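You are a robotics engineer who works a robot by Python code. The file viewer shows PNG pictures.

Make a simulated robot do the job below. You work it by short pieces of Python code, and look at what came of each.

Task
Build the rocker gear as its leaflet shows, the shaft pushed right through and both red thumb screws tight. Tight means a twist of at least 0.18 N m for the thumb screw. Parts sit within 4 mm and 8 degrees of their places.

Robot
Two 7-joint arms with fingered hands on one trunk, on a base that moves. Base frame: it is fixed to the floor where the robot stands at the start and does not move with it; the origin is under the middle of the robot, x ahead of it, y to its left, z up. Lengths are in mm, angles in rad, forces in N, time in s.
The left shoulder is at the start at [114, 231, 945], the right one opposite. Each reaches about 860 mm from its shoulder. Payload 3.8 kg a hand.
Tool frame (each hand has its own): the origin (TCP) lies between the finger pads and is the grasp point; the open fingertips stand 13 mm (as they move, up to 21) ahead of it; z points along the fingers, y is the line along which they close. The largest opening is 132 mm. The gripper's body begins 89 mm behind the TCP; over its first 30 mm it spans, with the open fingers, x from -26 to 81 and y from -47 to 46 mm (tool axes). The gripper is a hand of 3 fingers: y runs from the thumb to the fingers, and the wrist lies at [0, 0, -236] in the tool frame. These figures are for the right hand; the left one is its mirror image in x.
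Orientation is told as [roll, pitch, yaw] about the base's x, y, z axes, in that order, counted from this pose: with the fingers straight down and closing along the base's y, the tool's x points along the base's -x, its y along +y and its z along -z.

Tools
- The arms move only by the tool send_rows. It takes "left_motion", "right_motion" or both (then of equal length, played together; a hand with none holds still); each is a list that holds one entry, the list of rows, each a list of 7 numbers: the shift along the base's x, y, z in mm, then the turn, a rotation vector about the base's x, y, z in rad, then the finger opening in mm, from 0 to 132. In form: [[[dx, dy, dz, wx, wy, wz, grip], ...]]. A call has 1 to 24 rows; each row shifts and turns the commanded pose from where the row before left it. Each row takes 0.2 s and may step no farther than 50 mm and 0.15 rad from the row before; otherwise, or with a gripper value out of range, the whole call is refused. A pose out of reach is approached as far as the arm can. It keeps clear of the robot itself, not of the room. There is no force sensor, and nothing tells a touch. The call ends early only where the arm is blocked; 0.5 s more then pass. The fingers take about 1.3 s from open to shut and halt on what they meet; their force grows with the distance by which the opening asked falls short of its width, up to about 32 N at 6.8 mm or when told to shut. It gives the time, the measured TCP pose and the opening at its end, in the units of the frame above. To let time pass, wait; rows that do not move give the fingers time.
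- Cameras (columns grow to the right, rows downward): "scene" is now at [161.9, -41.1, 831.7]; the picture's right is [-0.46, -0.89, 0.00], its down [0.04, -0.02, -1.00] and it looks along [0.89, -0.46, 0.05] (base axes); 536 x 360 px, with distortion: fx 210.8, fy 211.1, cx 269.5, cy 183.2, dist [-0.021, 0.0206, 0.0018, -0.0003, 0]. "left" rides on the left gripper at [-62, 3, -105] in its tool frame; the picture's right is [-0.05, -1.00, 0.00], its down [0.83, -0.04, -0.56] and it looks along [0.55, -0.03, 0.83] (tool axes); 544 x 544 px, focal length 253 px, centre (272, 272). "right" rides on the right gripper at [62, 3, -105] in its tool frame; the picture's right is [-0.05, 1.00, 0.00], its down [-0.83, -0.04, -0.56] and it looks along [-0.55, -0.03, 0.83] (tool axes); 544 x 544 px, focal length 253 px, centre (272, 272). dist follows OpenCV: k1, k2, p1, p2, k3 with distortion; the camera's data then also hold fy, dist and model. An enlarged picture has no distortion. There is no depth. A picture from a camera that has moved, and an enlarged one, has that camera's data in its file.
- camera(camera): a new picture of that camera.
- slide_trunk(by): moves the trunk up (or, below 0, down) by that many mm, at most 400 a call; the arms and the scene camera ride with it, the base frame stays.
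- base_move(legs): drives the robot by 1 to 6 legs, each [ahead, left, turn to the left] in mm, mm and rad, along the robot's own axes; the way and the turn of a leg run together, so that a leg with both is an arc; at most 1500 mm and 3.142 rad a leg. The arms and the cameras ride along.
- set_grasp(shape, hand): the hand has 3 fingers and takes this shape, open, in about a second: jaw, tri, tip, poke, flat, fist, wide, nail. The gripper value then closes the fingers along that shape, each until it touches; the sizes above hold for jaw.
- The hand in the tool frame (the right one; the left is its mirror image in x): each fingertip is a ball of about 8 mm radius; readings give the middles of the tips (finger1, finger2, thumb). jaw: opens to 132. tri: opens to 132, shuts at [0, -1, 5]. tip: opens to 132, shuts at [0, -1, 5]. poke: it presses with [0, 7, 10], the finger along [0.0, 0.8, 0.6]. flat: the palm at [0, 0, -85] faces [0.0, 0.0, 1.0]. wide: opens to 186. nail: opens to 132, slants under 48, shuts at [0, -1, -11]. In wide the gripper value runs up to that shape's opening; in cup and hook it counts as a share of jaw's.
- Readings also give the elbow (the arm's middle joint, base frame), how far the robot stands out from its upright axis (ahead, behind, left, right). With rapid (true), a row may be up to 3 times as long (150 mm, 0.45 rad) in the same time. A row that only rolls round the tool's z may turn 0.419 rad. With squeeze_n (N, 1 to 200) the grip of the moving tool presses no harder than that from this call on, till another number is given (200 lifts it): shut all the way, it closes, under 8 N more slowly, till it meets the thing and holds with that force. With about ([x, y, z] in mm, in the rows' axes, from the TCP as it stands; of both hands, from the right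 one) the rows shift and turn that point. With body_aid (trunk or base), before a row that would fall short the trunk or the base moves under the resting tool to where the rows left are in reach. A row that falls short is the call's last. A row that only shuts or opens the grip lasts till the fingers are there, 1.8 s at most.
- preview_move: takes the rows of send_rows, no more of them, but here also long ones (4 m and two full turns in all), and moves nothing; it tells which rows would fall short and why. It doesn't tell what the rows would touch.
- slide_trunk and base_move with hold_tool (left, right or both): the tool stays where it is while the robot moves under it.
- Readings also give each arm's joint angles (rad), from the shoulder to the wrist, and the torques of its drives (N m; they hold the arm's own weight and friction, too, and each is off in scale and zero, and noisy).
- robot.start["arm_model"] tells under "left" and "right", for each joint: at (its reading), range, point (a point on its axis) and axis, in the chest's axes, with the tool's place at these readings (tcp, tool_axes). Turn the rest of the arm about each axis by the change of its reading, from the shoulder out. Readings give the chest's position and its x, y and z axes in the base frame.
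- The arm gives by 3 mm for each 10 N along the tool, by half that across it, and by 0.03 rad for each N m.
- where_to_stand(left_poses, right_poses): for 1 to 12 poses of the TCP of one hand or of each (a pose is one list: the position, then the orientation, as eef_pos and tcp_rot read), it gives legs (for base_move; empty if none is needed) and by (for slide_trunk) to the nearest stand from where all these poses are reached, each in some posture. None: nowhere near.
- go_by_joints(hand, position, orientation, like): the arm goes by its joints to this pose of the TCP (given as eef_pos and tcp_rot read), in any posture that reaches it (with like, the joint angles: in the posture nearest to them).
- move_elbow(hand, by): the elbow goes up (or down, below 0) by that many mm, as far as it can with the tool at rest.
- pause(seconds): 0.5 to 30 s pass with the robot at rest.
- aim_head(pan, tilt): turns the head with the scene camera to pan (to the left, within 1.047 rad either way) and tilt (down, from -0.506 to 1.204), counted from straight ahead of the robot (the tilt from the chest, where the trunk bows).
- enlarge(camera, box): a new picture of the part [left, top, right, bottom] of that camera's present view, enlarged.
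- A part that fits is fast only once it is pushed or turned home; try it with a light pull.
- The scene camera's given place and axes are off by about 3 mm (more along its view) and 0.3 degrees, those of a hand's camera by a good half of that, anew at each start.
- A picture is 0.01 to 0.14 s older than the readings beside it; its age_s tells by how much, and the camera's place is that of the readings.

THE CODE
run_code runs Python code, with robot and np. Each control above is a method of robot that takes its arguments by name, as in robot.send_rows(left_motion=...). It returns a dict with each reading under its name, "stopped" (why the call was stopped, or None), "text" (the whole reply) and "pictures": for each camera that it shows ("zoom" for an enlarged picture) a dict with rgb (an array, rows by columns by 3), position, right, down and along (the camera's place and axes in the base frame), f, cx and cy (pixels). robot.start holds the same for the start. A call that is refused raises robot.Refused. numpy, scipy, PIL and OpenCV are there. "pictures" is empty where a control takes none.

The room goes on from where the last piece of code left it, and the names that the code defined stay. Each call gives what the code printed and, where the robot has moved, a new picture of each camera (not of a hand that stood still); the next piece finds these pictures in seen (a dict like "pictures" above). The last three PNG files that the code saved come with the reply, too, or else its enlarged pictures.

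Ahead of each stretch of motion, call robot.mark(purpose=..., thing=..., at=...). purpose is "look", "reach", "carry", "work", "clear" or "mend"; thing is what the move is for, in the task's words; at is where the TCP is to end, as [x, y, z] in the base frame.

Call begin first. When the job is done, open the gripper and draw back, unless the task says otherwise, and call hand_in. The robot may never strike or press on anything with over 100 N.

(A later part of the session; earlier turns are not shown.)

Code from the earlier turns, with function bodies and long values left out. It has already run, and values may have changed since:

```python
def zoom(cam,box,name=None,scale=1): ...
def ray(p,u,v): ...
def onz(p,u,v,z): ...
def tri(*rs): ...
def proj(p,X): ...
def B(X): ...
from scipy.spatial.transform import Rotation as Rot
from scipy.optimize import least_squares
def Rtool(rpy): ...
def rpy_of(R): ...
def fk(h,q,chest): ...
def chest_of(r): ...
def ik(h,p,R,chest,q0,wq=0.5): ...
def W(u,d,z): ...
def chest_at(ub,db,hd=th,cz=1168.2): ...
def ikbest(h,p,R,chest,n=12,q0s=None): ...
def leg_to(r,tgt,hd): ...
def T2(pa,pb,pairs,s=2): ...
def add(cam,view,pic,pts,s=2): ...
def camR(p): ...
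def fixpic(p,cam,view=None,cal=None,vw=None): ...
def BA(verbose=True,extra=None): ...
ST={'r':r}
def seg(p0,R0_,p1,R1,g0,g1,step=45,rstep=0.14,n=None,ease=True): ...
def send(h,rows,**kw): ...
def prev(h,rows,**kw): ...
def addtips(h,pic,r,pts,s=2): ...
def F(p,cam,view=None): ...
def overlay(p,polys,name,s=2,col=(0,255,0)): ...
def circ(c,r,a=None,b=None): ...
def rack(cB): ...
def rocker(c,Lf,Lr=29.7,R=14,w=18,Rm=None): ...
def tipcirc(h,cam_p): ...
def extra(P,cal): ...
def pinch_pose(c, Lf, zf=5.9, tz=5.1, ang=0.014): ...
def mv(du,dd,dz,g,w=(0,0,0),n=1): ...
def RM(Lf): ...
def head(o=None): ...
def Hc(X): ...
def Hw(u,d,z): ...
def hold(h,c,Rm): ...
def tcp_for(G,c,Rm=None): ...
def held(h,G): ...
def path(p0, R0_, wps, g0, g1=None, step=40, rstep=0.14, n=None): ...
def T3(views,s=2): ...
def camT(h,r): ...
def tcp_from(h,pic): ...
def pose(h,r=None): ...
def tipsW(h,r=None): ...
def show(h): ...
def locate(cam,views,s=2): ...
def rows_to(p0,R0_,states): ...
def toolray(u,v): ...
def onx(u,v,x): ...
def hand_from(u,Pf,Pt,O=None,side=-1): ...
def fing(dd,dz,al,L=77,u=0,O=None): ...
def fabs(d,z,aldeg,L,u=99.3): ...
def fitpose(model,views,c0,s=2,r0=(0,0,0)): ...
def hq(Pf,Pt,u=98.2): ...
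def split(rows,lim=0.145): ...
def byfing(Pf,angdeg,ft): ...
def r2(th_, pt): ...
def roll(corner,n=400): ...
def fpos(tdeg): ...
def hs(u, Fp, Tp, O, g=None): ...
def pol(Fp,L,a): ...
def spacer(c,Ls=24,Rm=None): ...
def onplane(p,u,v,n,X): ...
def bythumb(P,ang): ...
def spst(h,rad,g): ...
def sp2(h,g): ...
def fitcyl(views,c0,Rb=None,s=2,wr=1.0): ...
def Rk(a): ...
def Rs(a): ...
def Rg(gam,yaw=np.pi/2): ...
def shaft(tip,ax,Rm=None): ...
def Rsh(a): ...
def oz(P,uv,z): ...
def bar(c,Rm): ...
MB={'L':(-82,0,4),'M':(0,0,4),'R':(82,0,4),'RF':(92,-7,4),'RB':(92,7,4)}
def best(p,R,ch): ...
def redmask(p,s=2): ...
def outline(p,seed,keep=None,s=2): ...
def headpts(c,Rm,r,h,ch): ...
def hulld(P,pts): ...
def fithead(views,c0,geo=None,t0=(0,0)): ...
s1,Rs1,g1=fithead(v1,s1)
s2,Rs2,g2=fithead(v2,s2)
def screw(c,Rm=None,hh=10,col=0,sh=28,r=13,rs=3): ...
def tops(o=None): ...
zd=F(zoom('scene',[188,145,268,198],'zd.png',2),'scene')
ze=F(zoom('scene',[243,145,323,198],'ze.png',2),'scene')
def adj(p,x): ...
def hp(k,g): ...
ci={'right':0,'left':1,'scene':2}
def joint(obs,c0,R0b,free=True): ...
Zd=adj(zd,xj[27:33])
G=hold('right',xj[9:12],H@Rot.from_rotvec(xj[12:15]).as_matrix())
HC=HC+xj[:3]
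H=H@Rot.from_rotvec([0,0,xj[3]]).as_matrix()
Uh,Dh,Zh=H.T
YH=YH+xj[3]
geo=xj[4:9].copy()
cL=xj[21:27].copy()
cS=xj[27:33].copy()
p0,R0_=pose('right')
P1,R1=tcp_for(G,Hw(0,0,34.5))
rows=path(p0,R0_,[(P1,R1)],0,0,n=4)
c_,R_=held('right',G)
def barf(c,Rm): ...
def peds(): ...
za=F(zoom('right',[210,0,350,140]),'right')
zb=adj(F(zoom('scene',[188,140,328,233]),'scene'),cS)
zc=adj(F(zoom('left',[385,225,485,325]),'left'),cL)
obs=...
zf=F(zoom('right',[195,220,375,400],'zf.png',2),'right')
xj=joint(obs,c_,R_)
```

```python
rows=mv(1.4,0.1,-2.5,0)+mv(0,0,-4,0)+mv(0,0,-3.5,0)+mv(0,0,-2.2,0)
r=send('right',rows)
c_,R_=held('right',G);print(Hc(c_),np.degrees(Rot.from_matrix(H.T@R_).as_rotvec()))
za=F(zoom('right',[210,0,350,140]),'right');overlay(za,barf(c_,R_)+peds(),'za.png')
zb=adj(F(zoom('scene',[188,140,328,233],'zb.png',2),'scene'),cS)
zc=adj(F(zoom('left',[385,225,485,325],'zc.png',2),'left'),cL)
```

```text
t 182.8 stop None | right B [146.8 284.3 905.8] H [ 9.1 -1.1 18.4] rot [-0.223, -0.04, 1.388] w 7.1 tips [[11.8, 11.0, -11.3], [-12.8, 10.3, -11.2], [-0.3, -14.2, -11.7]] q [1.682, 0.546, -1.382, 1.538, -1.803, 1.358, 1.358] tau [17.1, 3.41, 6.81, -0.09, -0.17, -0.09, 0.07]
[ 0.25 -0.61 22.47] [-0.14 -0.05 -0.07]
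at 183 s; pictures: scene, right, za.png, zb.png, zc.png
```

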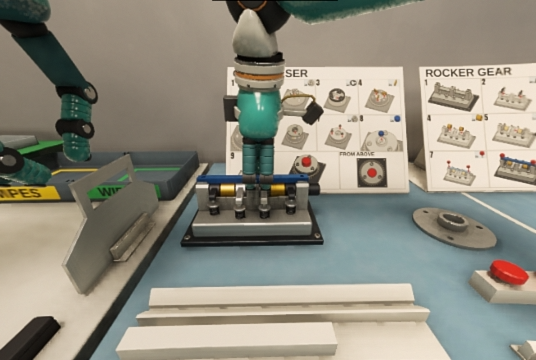

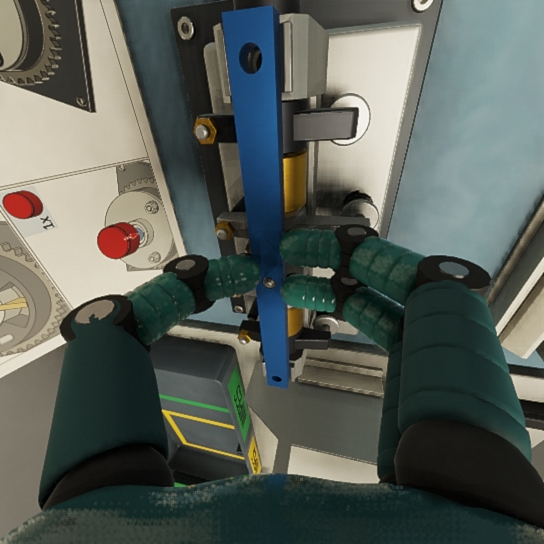

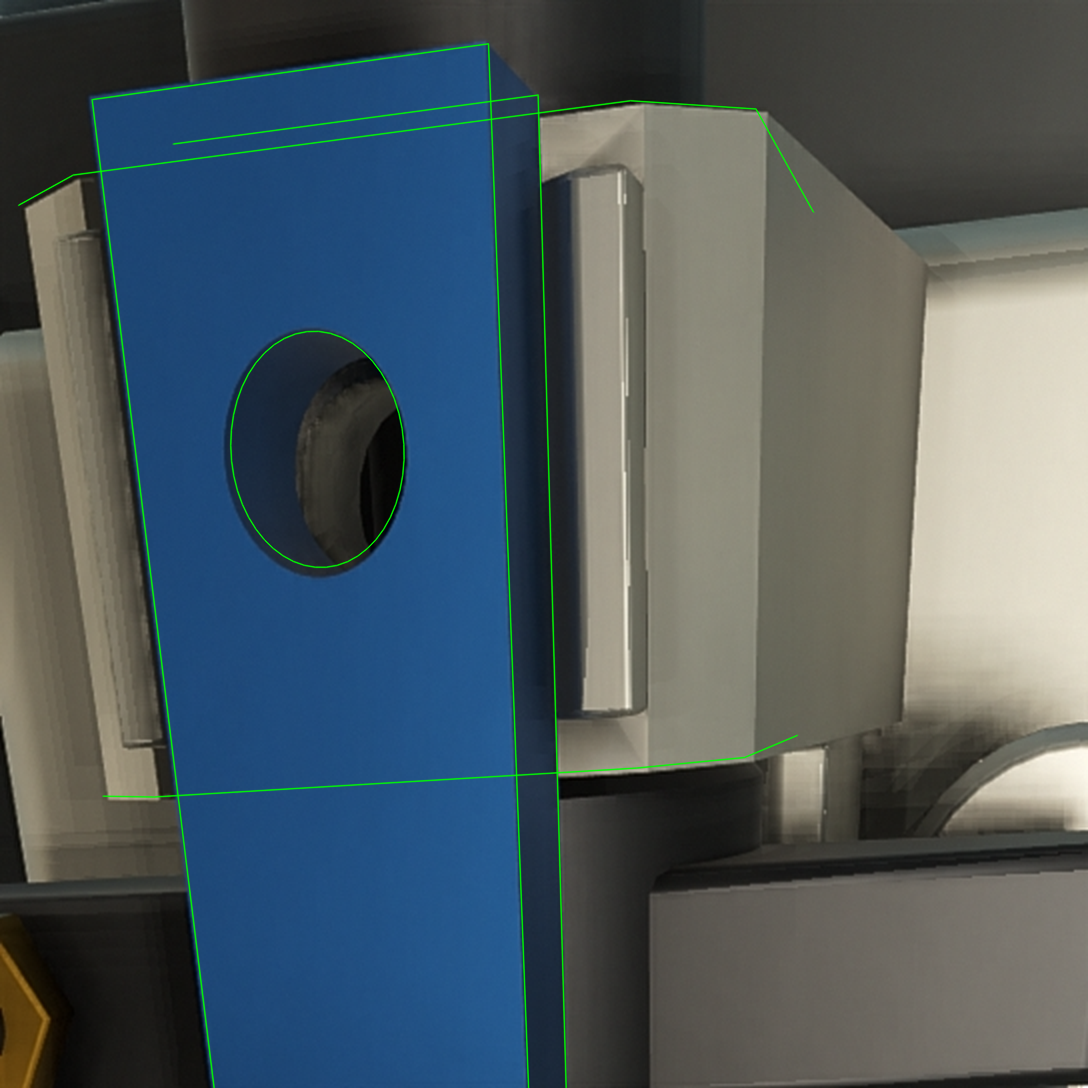

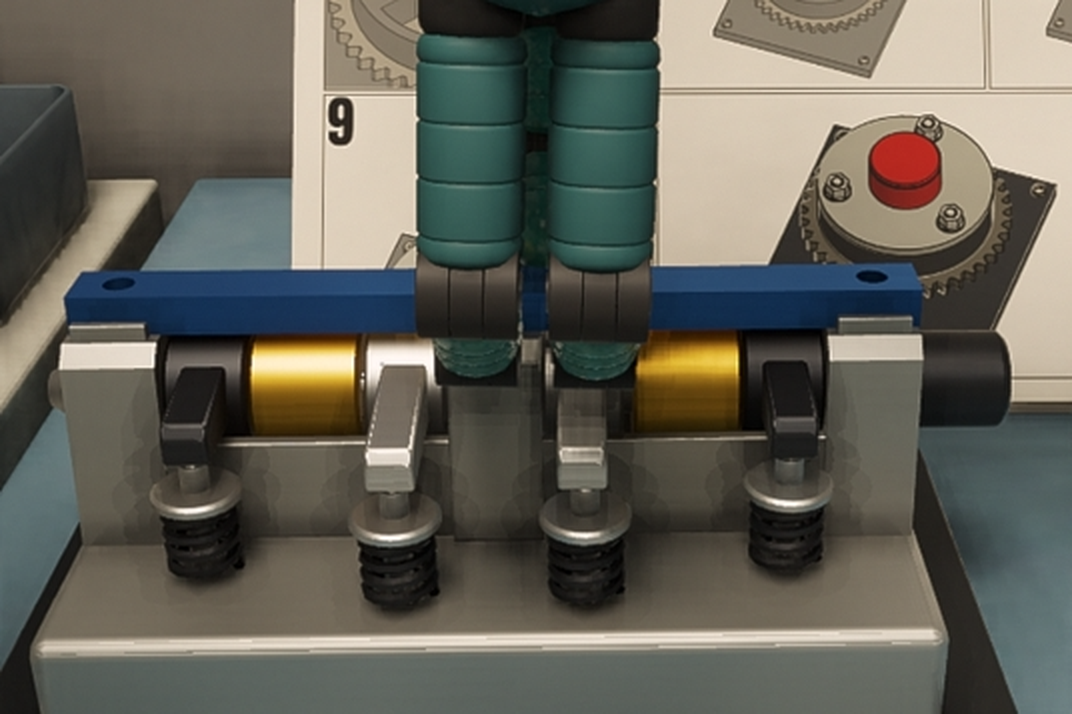

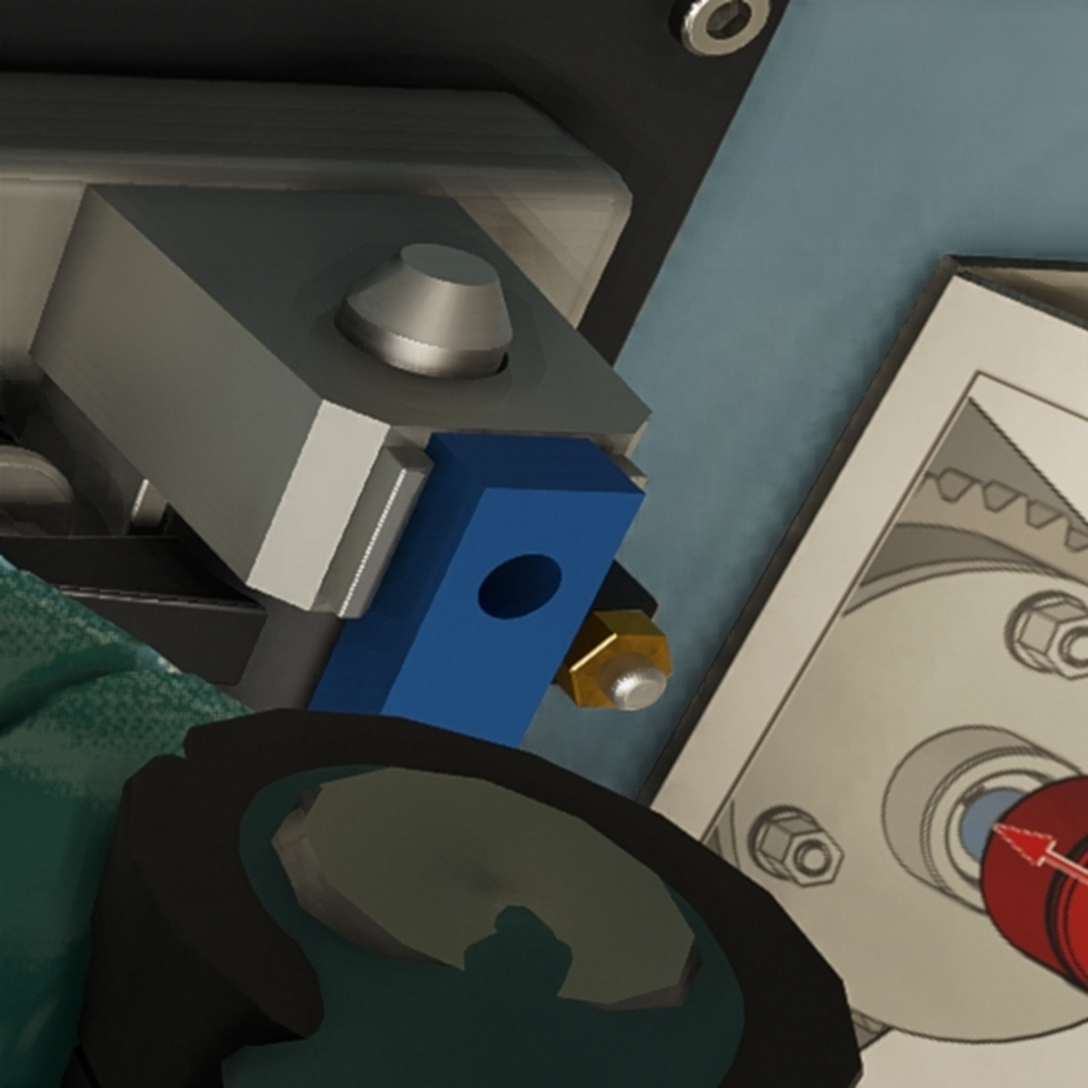

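```python
p0,R0_=pose('right')
robot.mark(purpose='clear',thing='blue bar',at=[float(v) for v in p0+[0,0,55]])
rows=mv(0,0,0,14)+mv(0,0,4,20)+mv(0,0,11,26)+mv(0,0,22,32)+mv(0,0,18,38)
r=send('right',rows)
za=F(zoom('right',[190,0,390,200],'za.png',2),'right')
zb=adj(F(zoom('scene',[188,140,328,233],'zb.png',2),'scene'),cS)
zc=adj(F(zoom('left',[385,225,485,325],'zc.png',2),'left'),cL)
```

```text
t 184.9 stop None | right B [147.3 284.8 961.3] H [ 9.7 -0.6 73.8] rot [-0.225, -0.04, 1.389] w 35.8 tips [[11.4, 26.6, -10.2], [-12.3, 26.4, -9.2], [0.6, -28.4, -11.0]] q [1.759, 0.579, -1.323, 1.553, -1.723, 1.436, 1.34] tau [17.25, 3.3, 7.01, -0.79, -0.02, 0.01, 0.05]
at 185 s; pictures: scene, right, za.png, zb.png, zc.png
```

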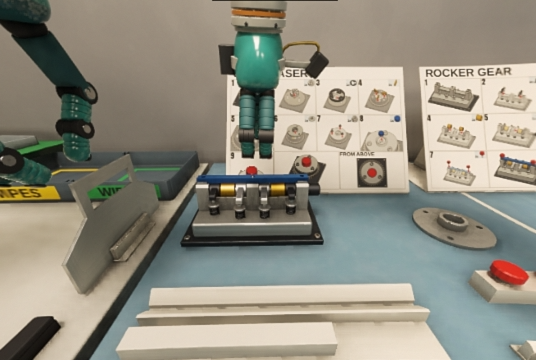

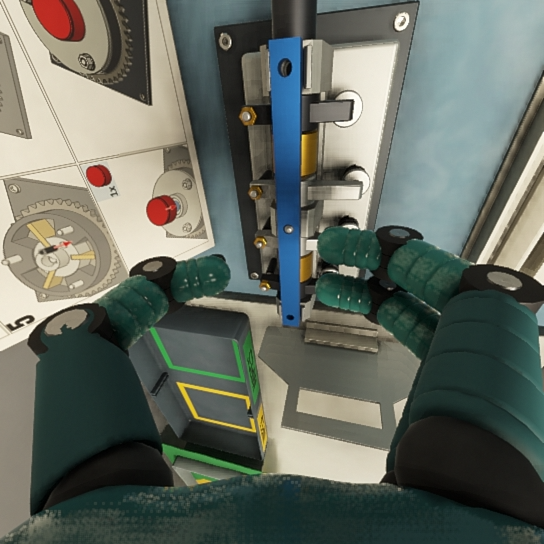

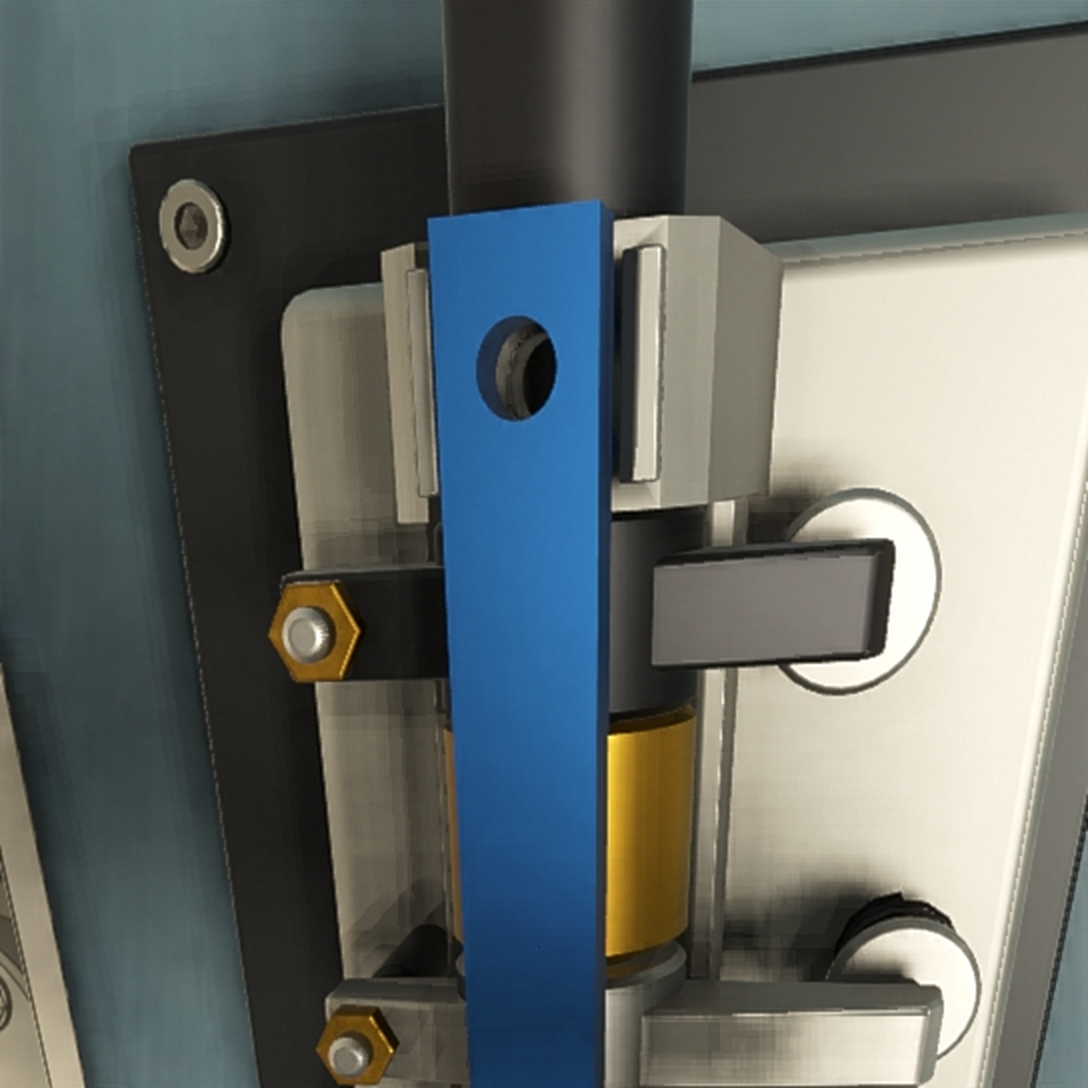

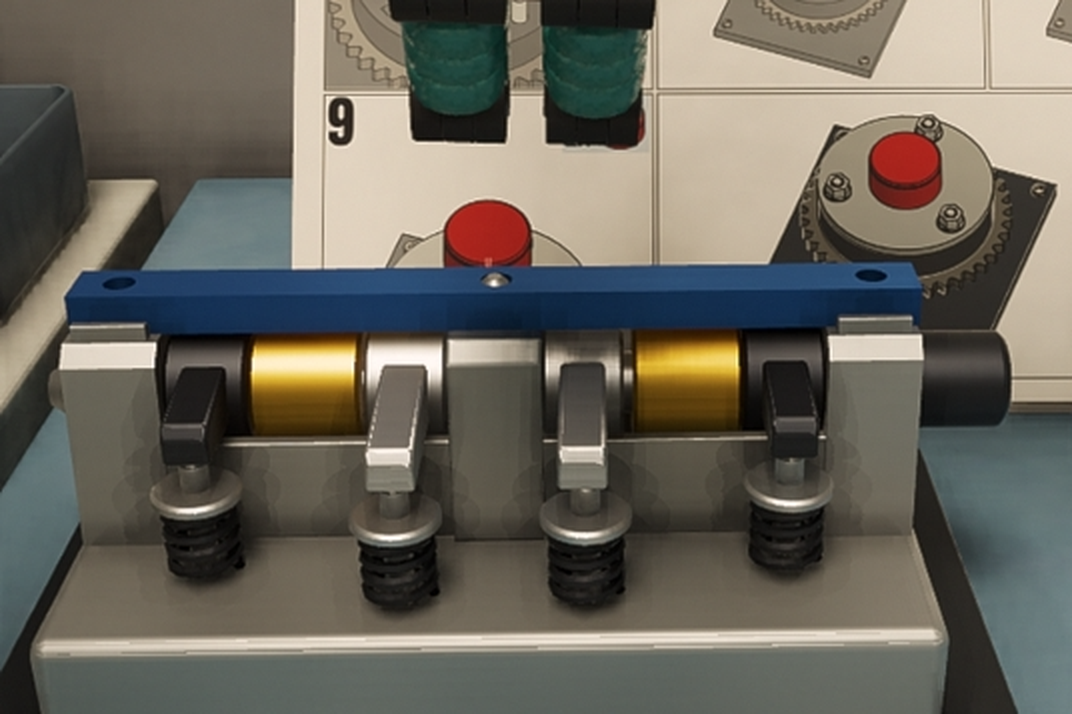

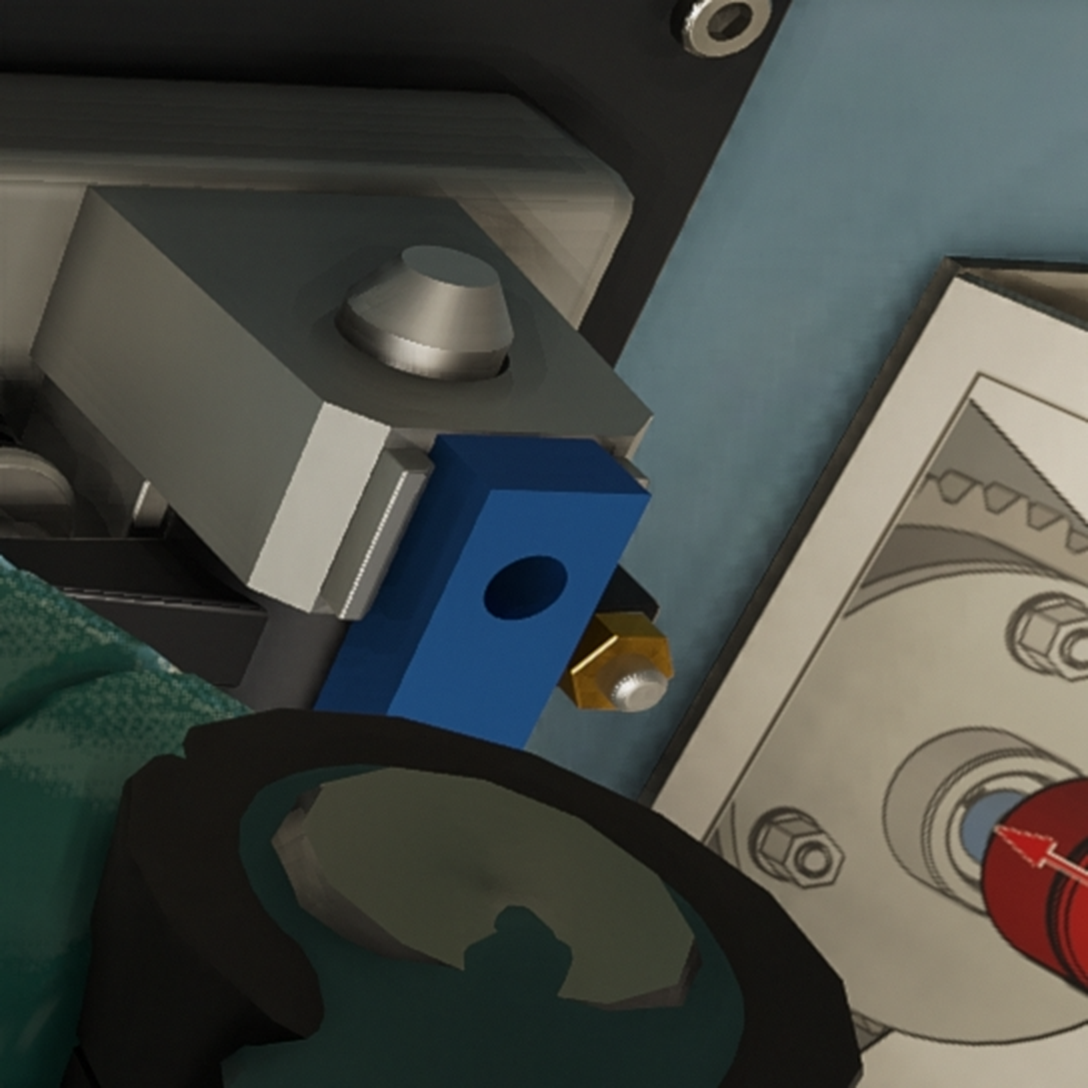

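```python
zs=adj(F(zoom('scene',[456,240,536,310],'zs.png',2),'scene'),cS)
zl=adj(F(zoom('left',[235,390,295,450],'zl.png',2),'left'),cL)
print(B(pose('left')[0]).round(1),ST['r']['right joints allow a turn about the tool\'s z of'])
overlay(zs,screw(s1),'zs.png');overlay(zl,screw(s1)+screw(s2),'zl.png')
```

```text
[-11.7 125.5 998.4] [1.92, -4.363]
at 185 s; pictures: zs.png, zl.png
```

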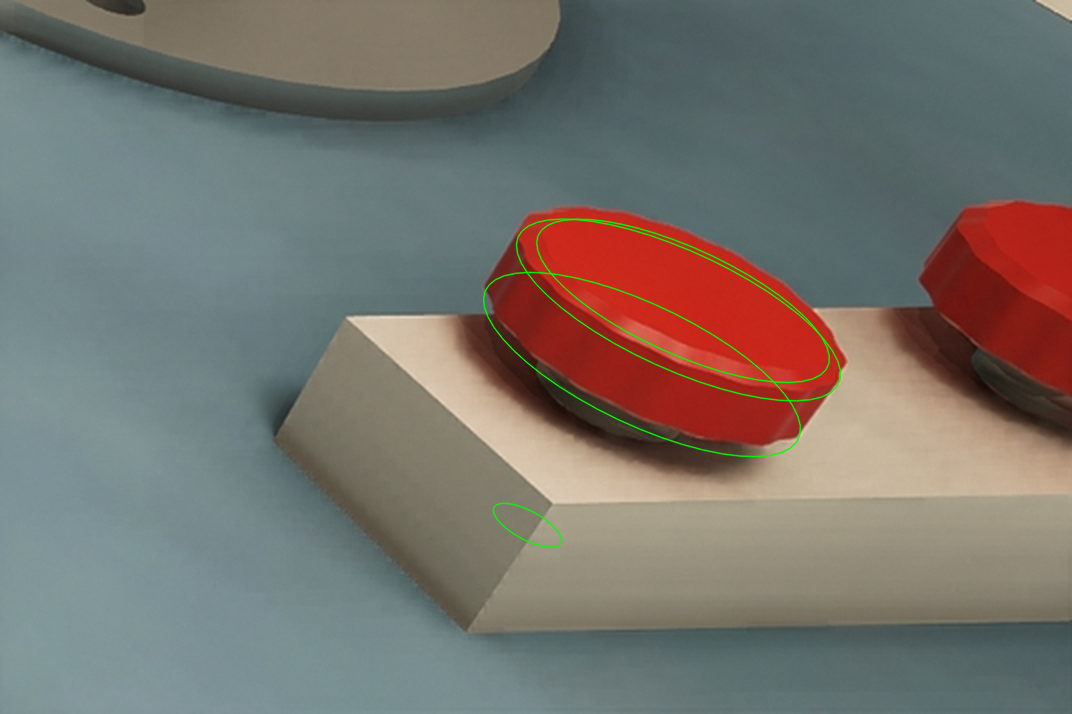

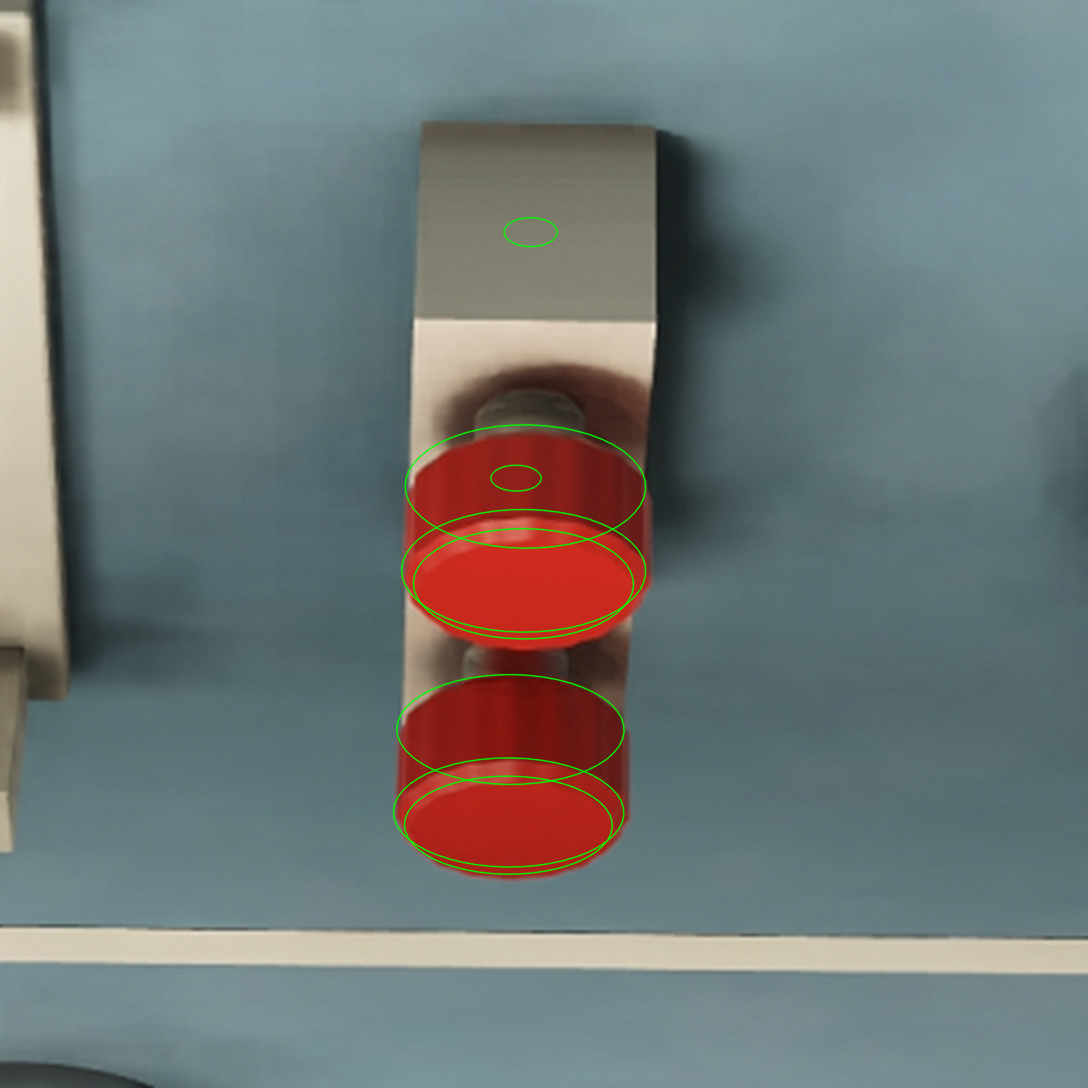

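```python
def Ry(deg): return Rtool([0,0,YH+np.radians(deg)])
S1=W(439.0,138.8,862.2)
Rp=Ry(255);Pg=S1+[0,0,-1.0]-Rp@np.array([0,1.7,0])
p0,R0_=pose('right')
Rm1=Rot.from_rotvec([0,0,np.radians(82)]).as_matrix()@Rot.from_rotvec(0.7*Rot.from_matrix(Ry(90)@R0_.T).as_rotvec()).as_matrix()@R0_
rows=path(p0,R0_,[(W(310,205,955),Rm1),(W(425,146,925),Ry(235)),(Pg+[0,0,38],Rp)],132,38,step=40,rstep=0.142,n=23)
for i,w in enumerate(rows): w[6]=float(max(38,132-8*(i+1)))
print(len(rows),max(np.linalg.norm(w[3:6]) for w in rows));prev('right',rows)
```

```text
23 0.13417508269947384
every row is in reach
right fingertips at the last pose, as now bent (base frame): [[1020.0, -770.0, 907.0], [1009.0, -792.0, 907.0], [965.0, -757.0, 909.0]]
at 185 s; pictures: scene
```

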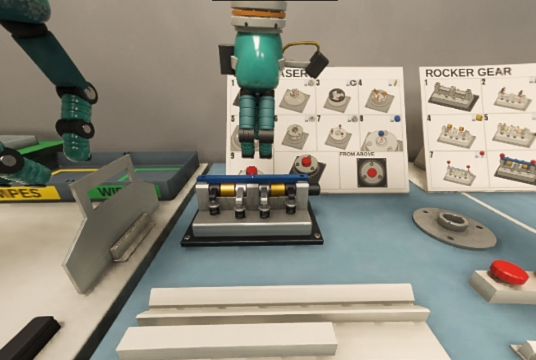

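```python
robot.mark(purpose='reach',thing='first red thumb screw',at=[float(v) for v in Pg])
ST['r']=robot.set_grasp(shape='jaw',hand='right');show('right')
r=send('right',rows,squeeze_n=200)
pr=F(robot.camera(camera='right')['pictures']['right'],'right')
overlay(pr,screw(S1)+tipcirc('right',pr),'right.png')
zr=F(zoom('right',[182,130,362,310],'zr.png',2),'right')
zs=adj(F(zoom('scene',[436,210,536,310],'zs.png',2),'scene'),cS)
```

```text
t 185.8 stop None | right B [147.2 284.7 961. ] H [ 9.5 -0.7 73.6] rot [-0.225, -0.039, 1.389] w 129.8 tips [[12.2, 70.5, 5.4], [-12.3, 70.4, 6.1], [0.3, -73.7, 5.3]] q [1.759, 0.578, -1.325, 1.553, -1.723, 1.436, 1.342] tau [16.78, 3.6, 6.8, -0.62, -0.13, -0.07, 0.08]
t 190.9 stop None | right B [441.4 137.4 898.4] H [ 301.6 -152.2   10.9] rot [0.001, 0.002, -2.017] w 38.2 tips [[12.2, 27.6, 4.8], [-11.6, 27.2, 5.6], [-0.6, -28.3, 4.3]] q [1.367, 1.454, -1.293, 2.213, -1.613, 1.33, -1.82] tau [10.41, 5.29, 6.01, -0.45, 0.1, -0.02, 0.11]
at 191 s; pictures: scene, right, right.png, zr.png, zs.png
```

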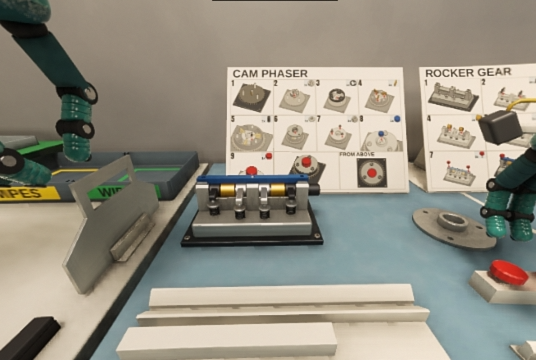

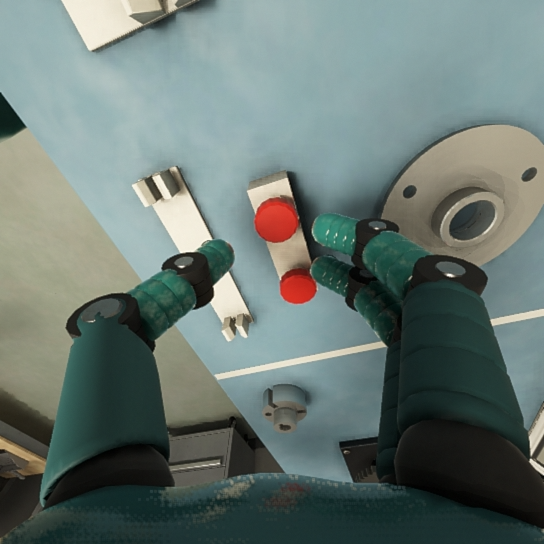

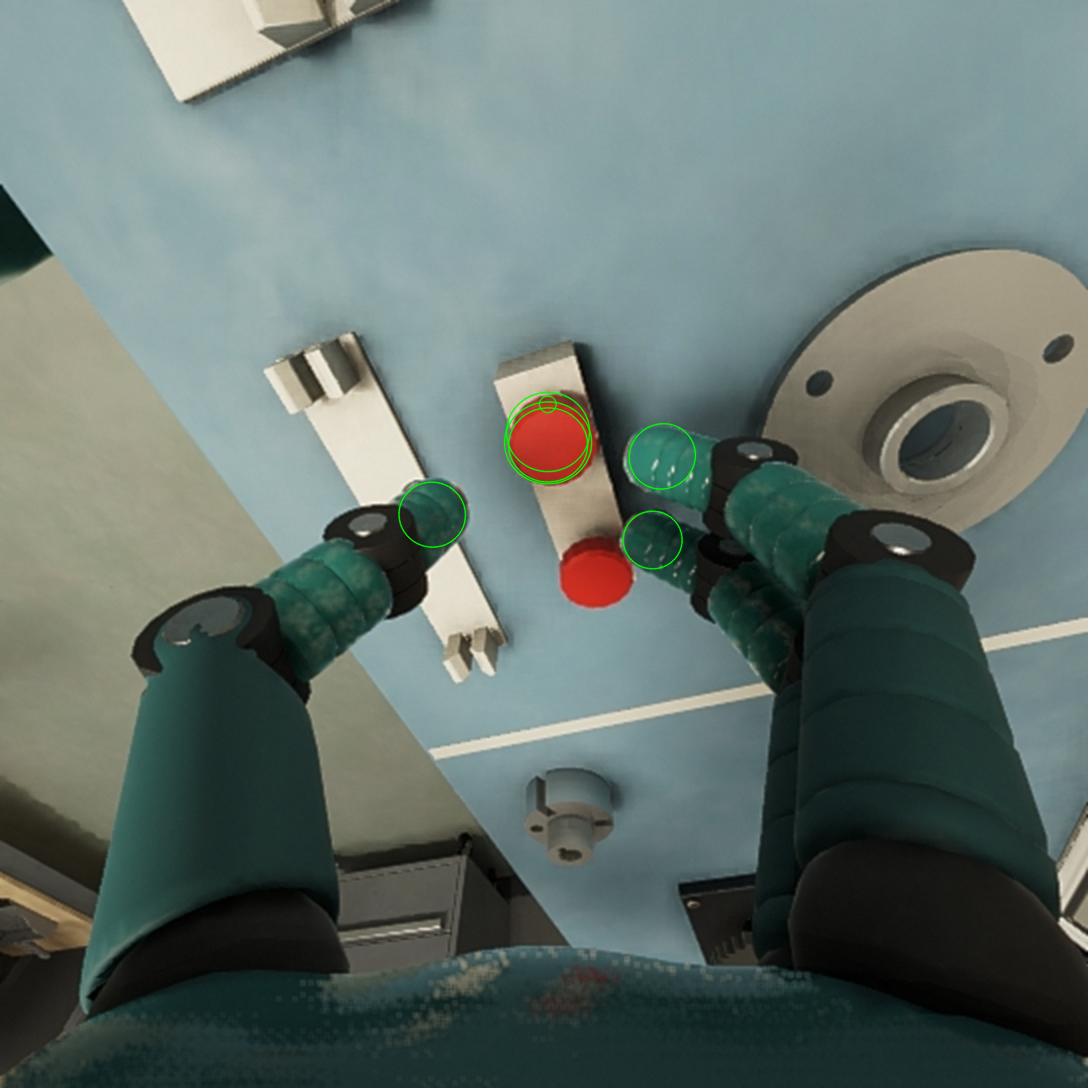

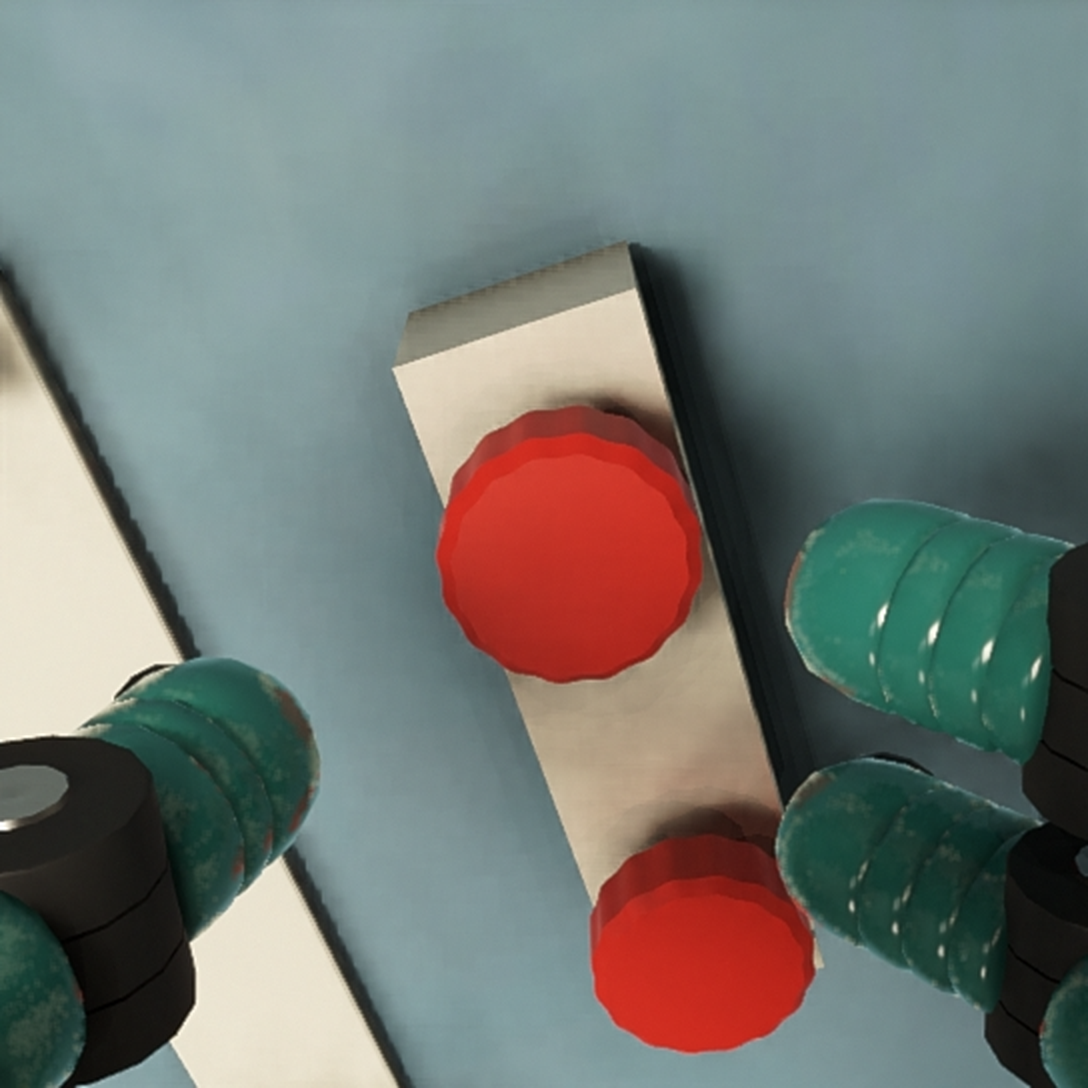

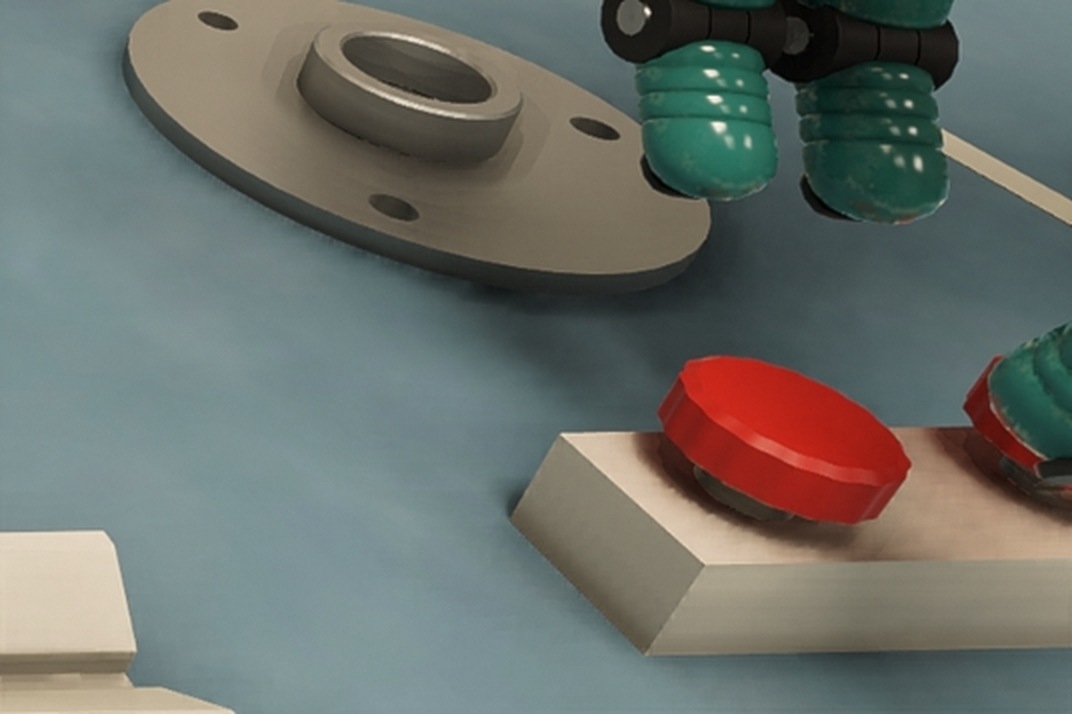

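```python
for z in(860,862,864):
    a=oz(zr,(569,564),z);b=oz(zr,(702,971),z);print(z,a.round(1),b.round(1),np.linalg.norm(a-b).round(2))
print(oz(zr,(392,367),843.3),oz(zr,(637,289),843.3))
x,e=T3([(zr,(569,564)),(zs,(792,416))]);print(B(x),e)
x,e=T3([(zr,(392,367)),(zs,(705,565))]);print(B(x),e)
c1,Rc1,_=fithead([(zr,outline(zr,(569,564),lambda x,y:not(y<440 and x>590)))],S1,geo=(13.1,10,1.3))
```

```text
860 [440.3 139.8 860. ] [494.2 140.2 860. ] 53.87
862 [439.5 140.  862. ] [492.6 140.4 862. ] 53.12
864 [438.7 140.2 864. ] [491.1 140.6 864. ] 52.36
[421.02 126.59 843.3 ] [420.93 152.84 843.3 ]
[439.88 139.81 861.5 ] [0.18, 0.18]
[421.11 126.5  843.43] [0.16, 0.16]
head top [439.62 140.06 861.05] H [ 299.86 -149.53  -26.4 ] tilt(u,d) [-2.3 -7.3] geo [] rms 0.15
at 191 s; pictures: none, as the robot has not moved
```

```python
S1=W(439.7,139.9,861.7);Pg=S1+[0,0,-0.8]-Rp@np.array([0,1.7,0])
p0,R0_=pose('right')
rows=path(p0,R0_,[(Pg+[0,0,14],Rp),(Pg,Rp)],31,31,n=4)
r=send('right',rows)
r=send('right',mv(0,0,0,0),squeeze_n=14)
pr=F(robot.camera(camera='right')['pictures']['right'],'right')
zr=F(zoom('right',[202,190,342,330],'zr.png',2),'right')
zs=adj(F(zoom('scene',[456,240,536,310],'zs.png',2),'scene'),cS)
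zl=adj(F(zoom('left',[235,390,295,450],'zl.png',2),'left'),cL)
```

```text
t 192.1 stop None | right B [438.  137.3 860.6] H [ 298.2 -152.2  -26.9] rot [0.0, 0.002, -2.018] w 30.7 tips [[11.0, 22.8, 4.8], [-11.7, 22.7, 5.3], [1.0, -23.7, 4.3]] q [1.299, 1.4, -1.328, 2.185, -1.709, 1.279, -1.796] tau [10.28, 5.57, 5.89, 0.35, 0.01, -0.04, 0.12]
t 193.2 stop None | right B [438.4 137.7 860.8] H [ 298.6 -151.9  -26.7] rot [0.001, 0.002, -2.019] w 19.0 tips [[12.5, 15.2, 4.7], [-12.4, 16.5, 4.8], [0.3, -19.2, 3.7]] q [1.299, 1.401, -1.328, 2.185, -1.709, 1.279, -1.796] tau [10.2, 5.11, 5.84, 0.34, 0.2, -0.05, 0.08]
at 193 s; pictures: scene, right, zr.png, zs.png, zl.png
```

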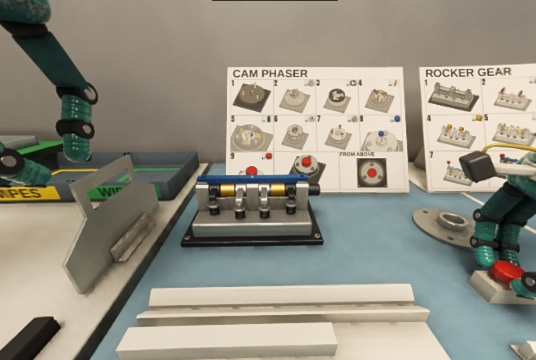

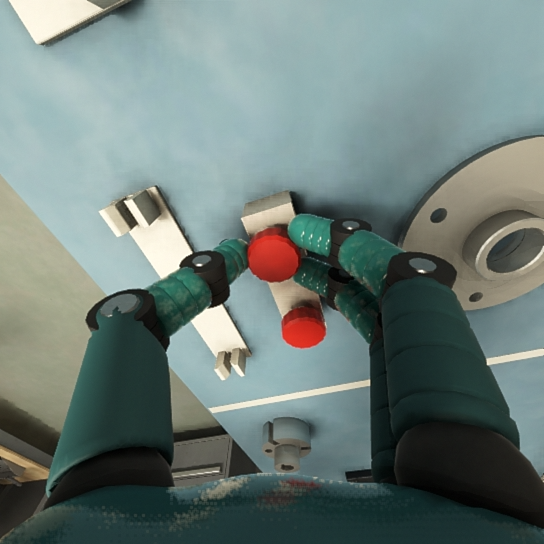

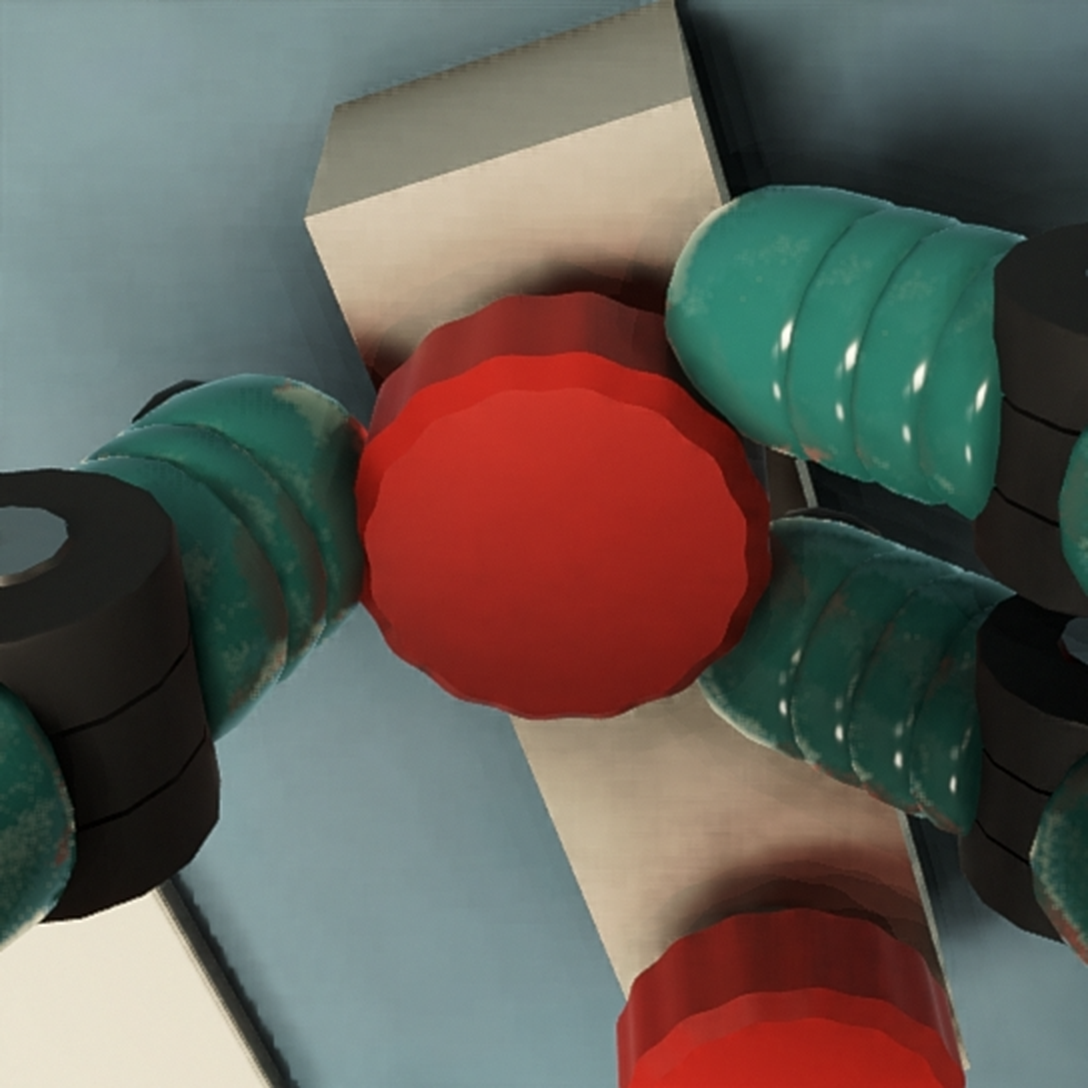

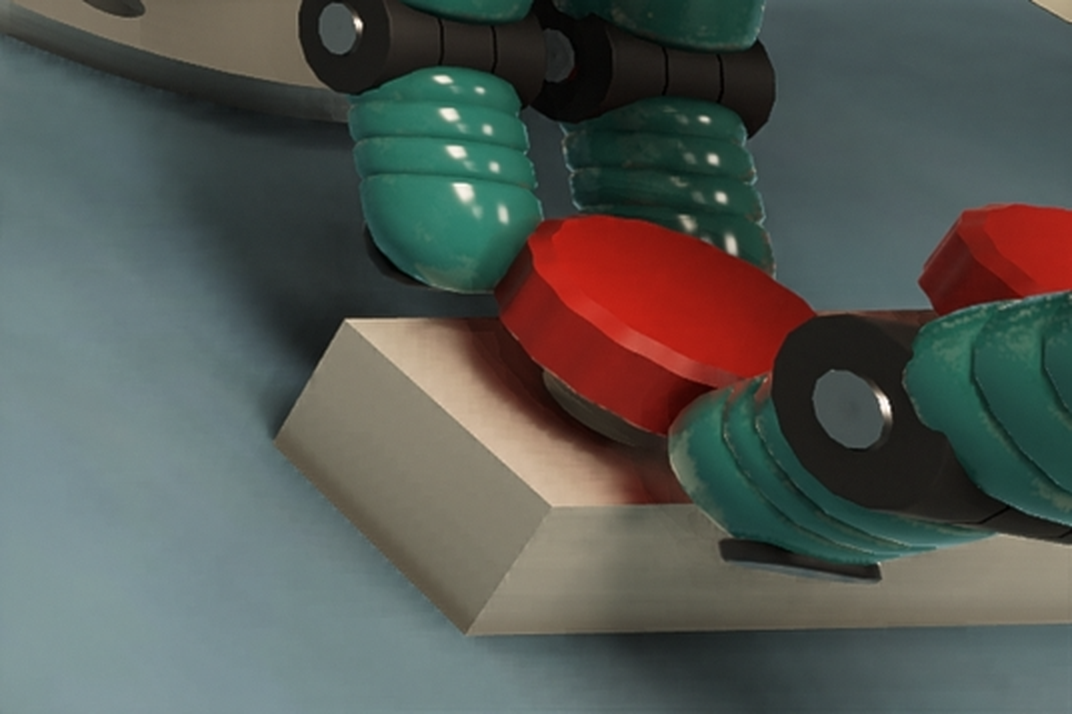

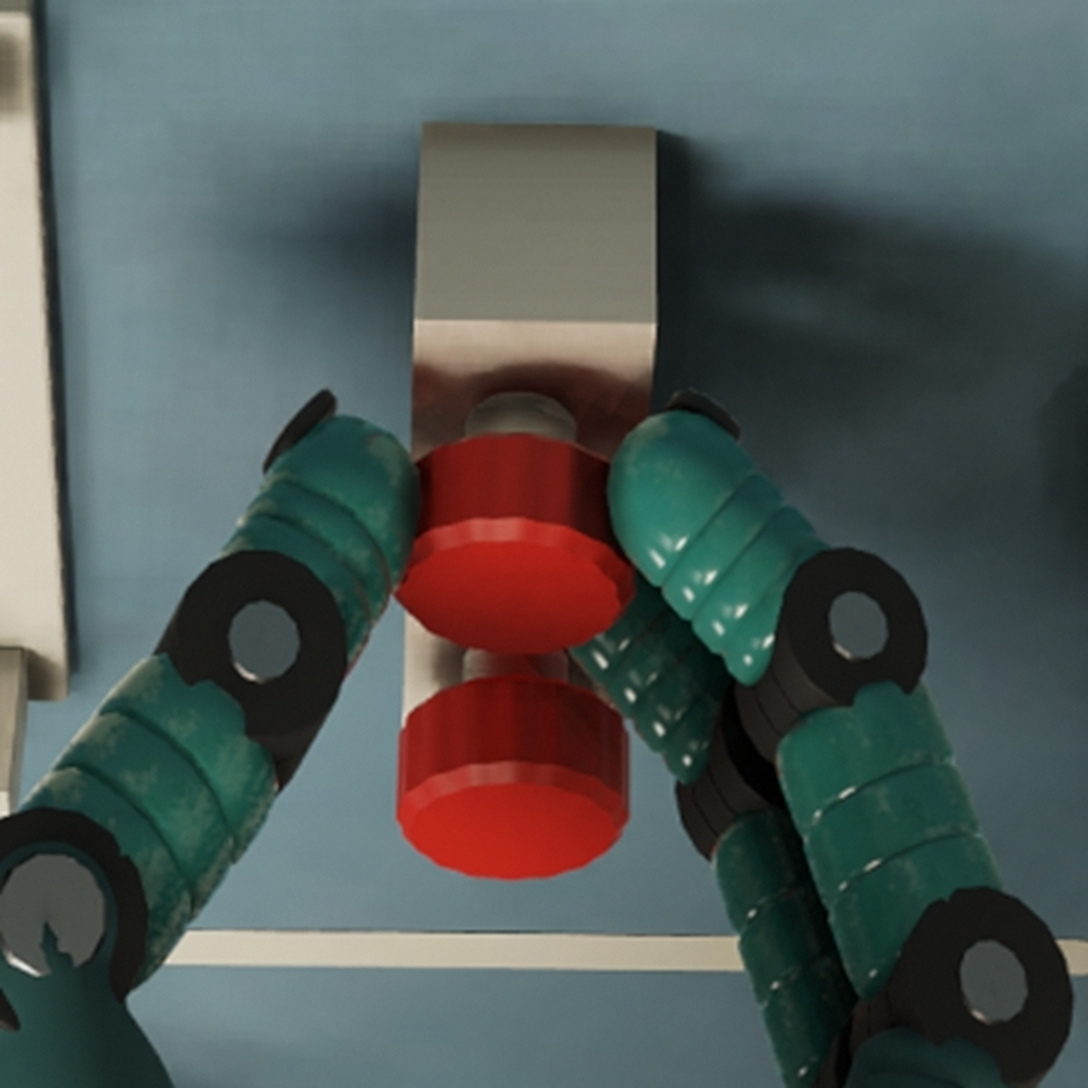

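```python
robot.mark(purpose='carry',thing='first red thumb screw',at=[float(v) for v in Hw(-82,0,52)])
r=send('right',mv(0.4,0.8,4,0)+mv(0,0,9,0)+mv(0,0,13,0)+mv(0,0,14,0))
zr=F(zoom('right',[202,190,342,330],'zr.png',2),'right')
zs=adj(F(zoom('scene',[456,215,536,285],'zs.png',2),'scene'),cS)
zl=adj(F(zoom('left',[235,410,295,470],'zl.png',2),'left'),cL)
```

```text
t 194.5 stop None | right B [439.  138.3 901.2] H [ 299.2 -151.3   13.8] rot [0.003, 0.002, -2.019] w 17.9 tips [[12.5, 15.2, 4.7], [-12.4, 16.5, 4.8], [0.3, -19.2, 3.7]] q [1.407, 1.463, -1.309, 2.222, -1.6, 1.33, -1.81] tau [9.8, 4.43, 5.82, -0.5, 0.13, 0.0, 0.01]
at 195 s; pictures: scene, right, zr.png, zs.png, zl.png
```

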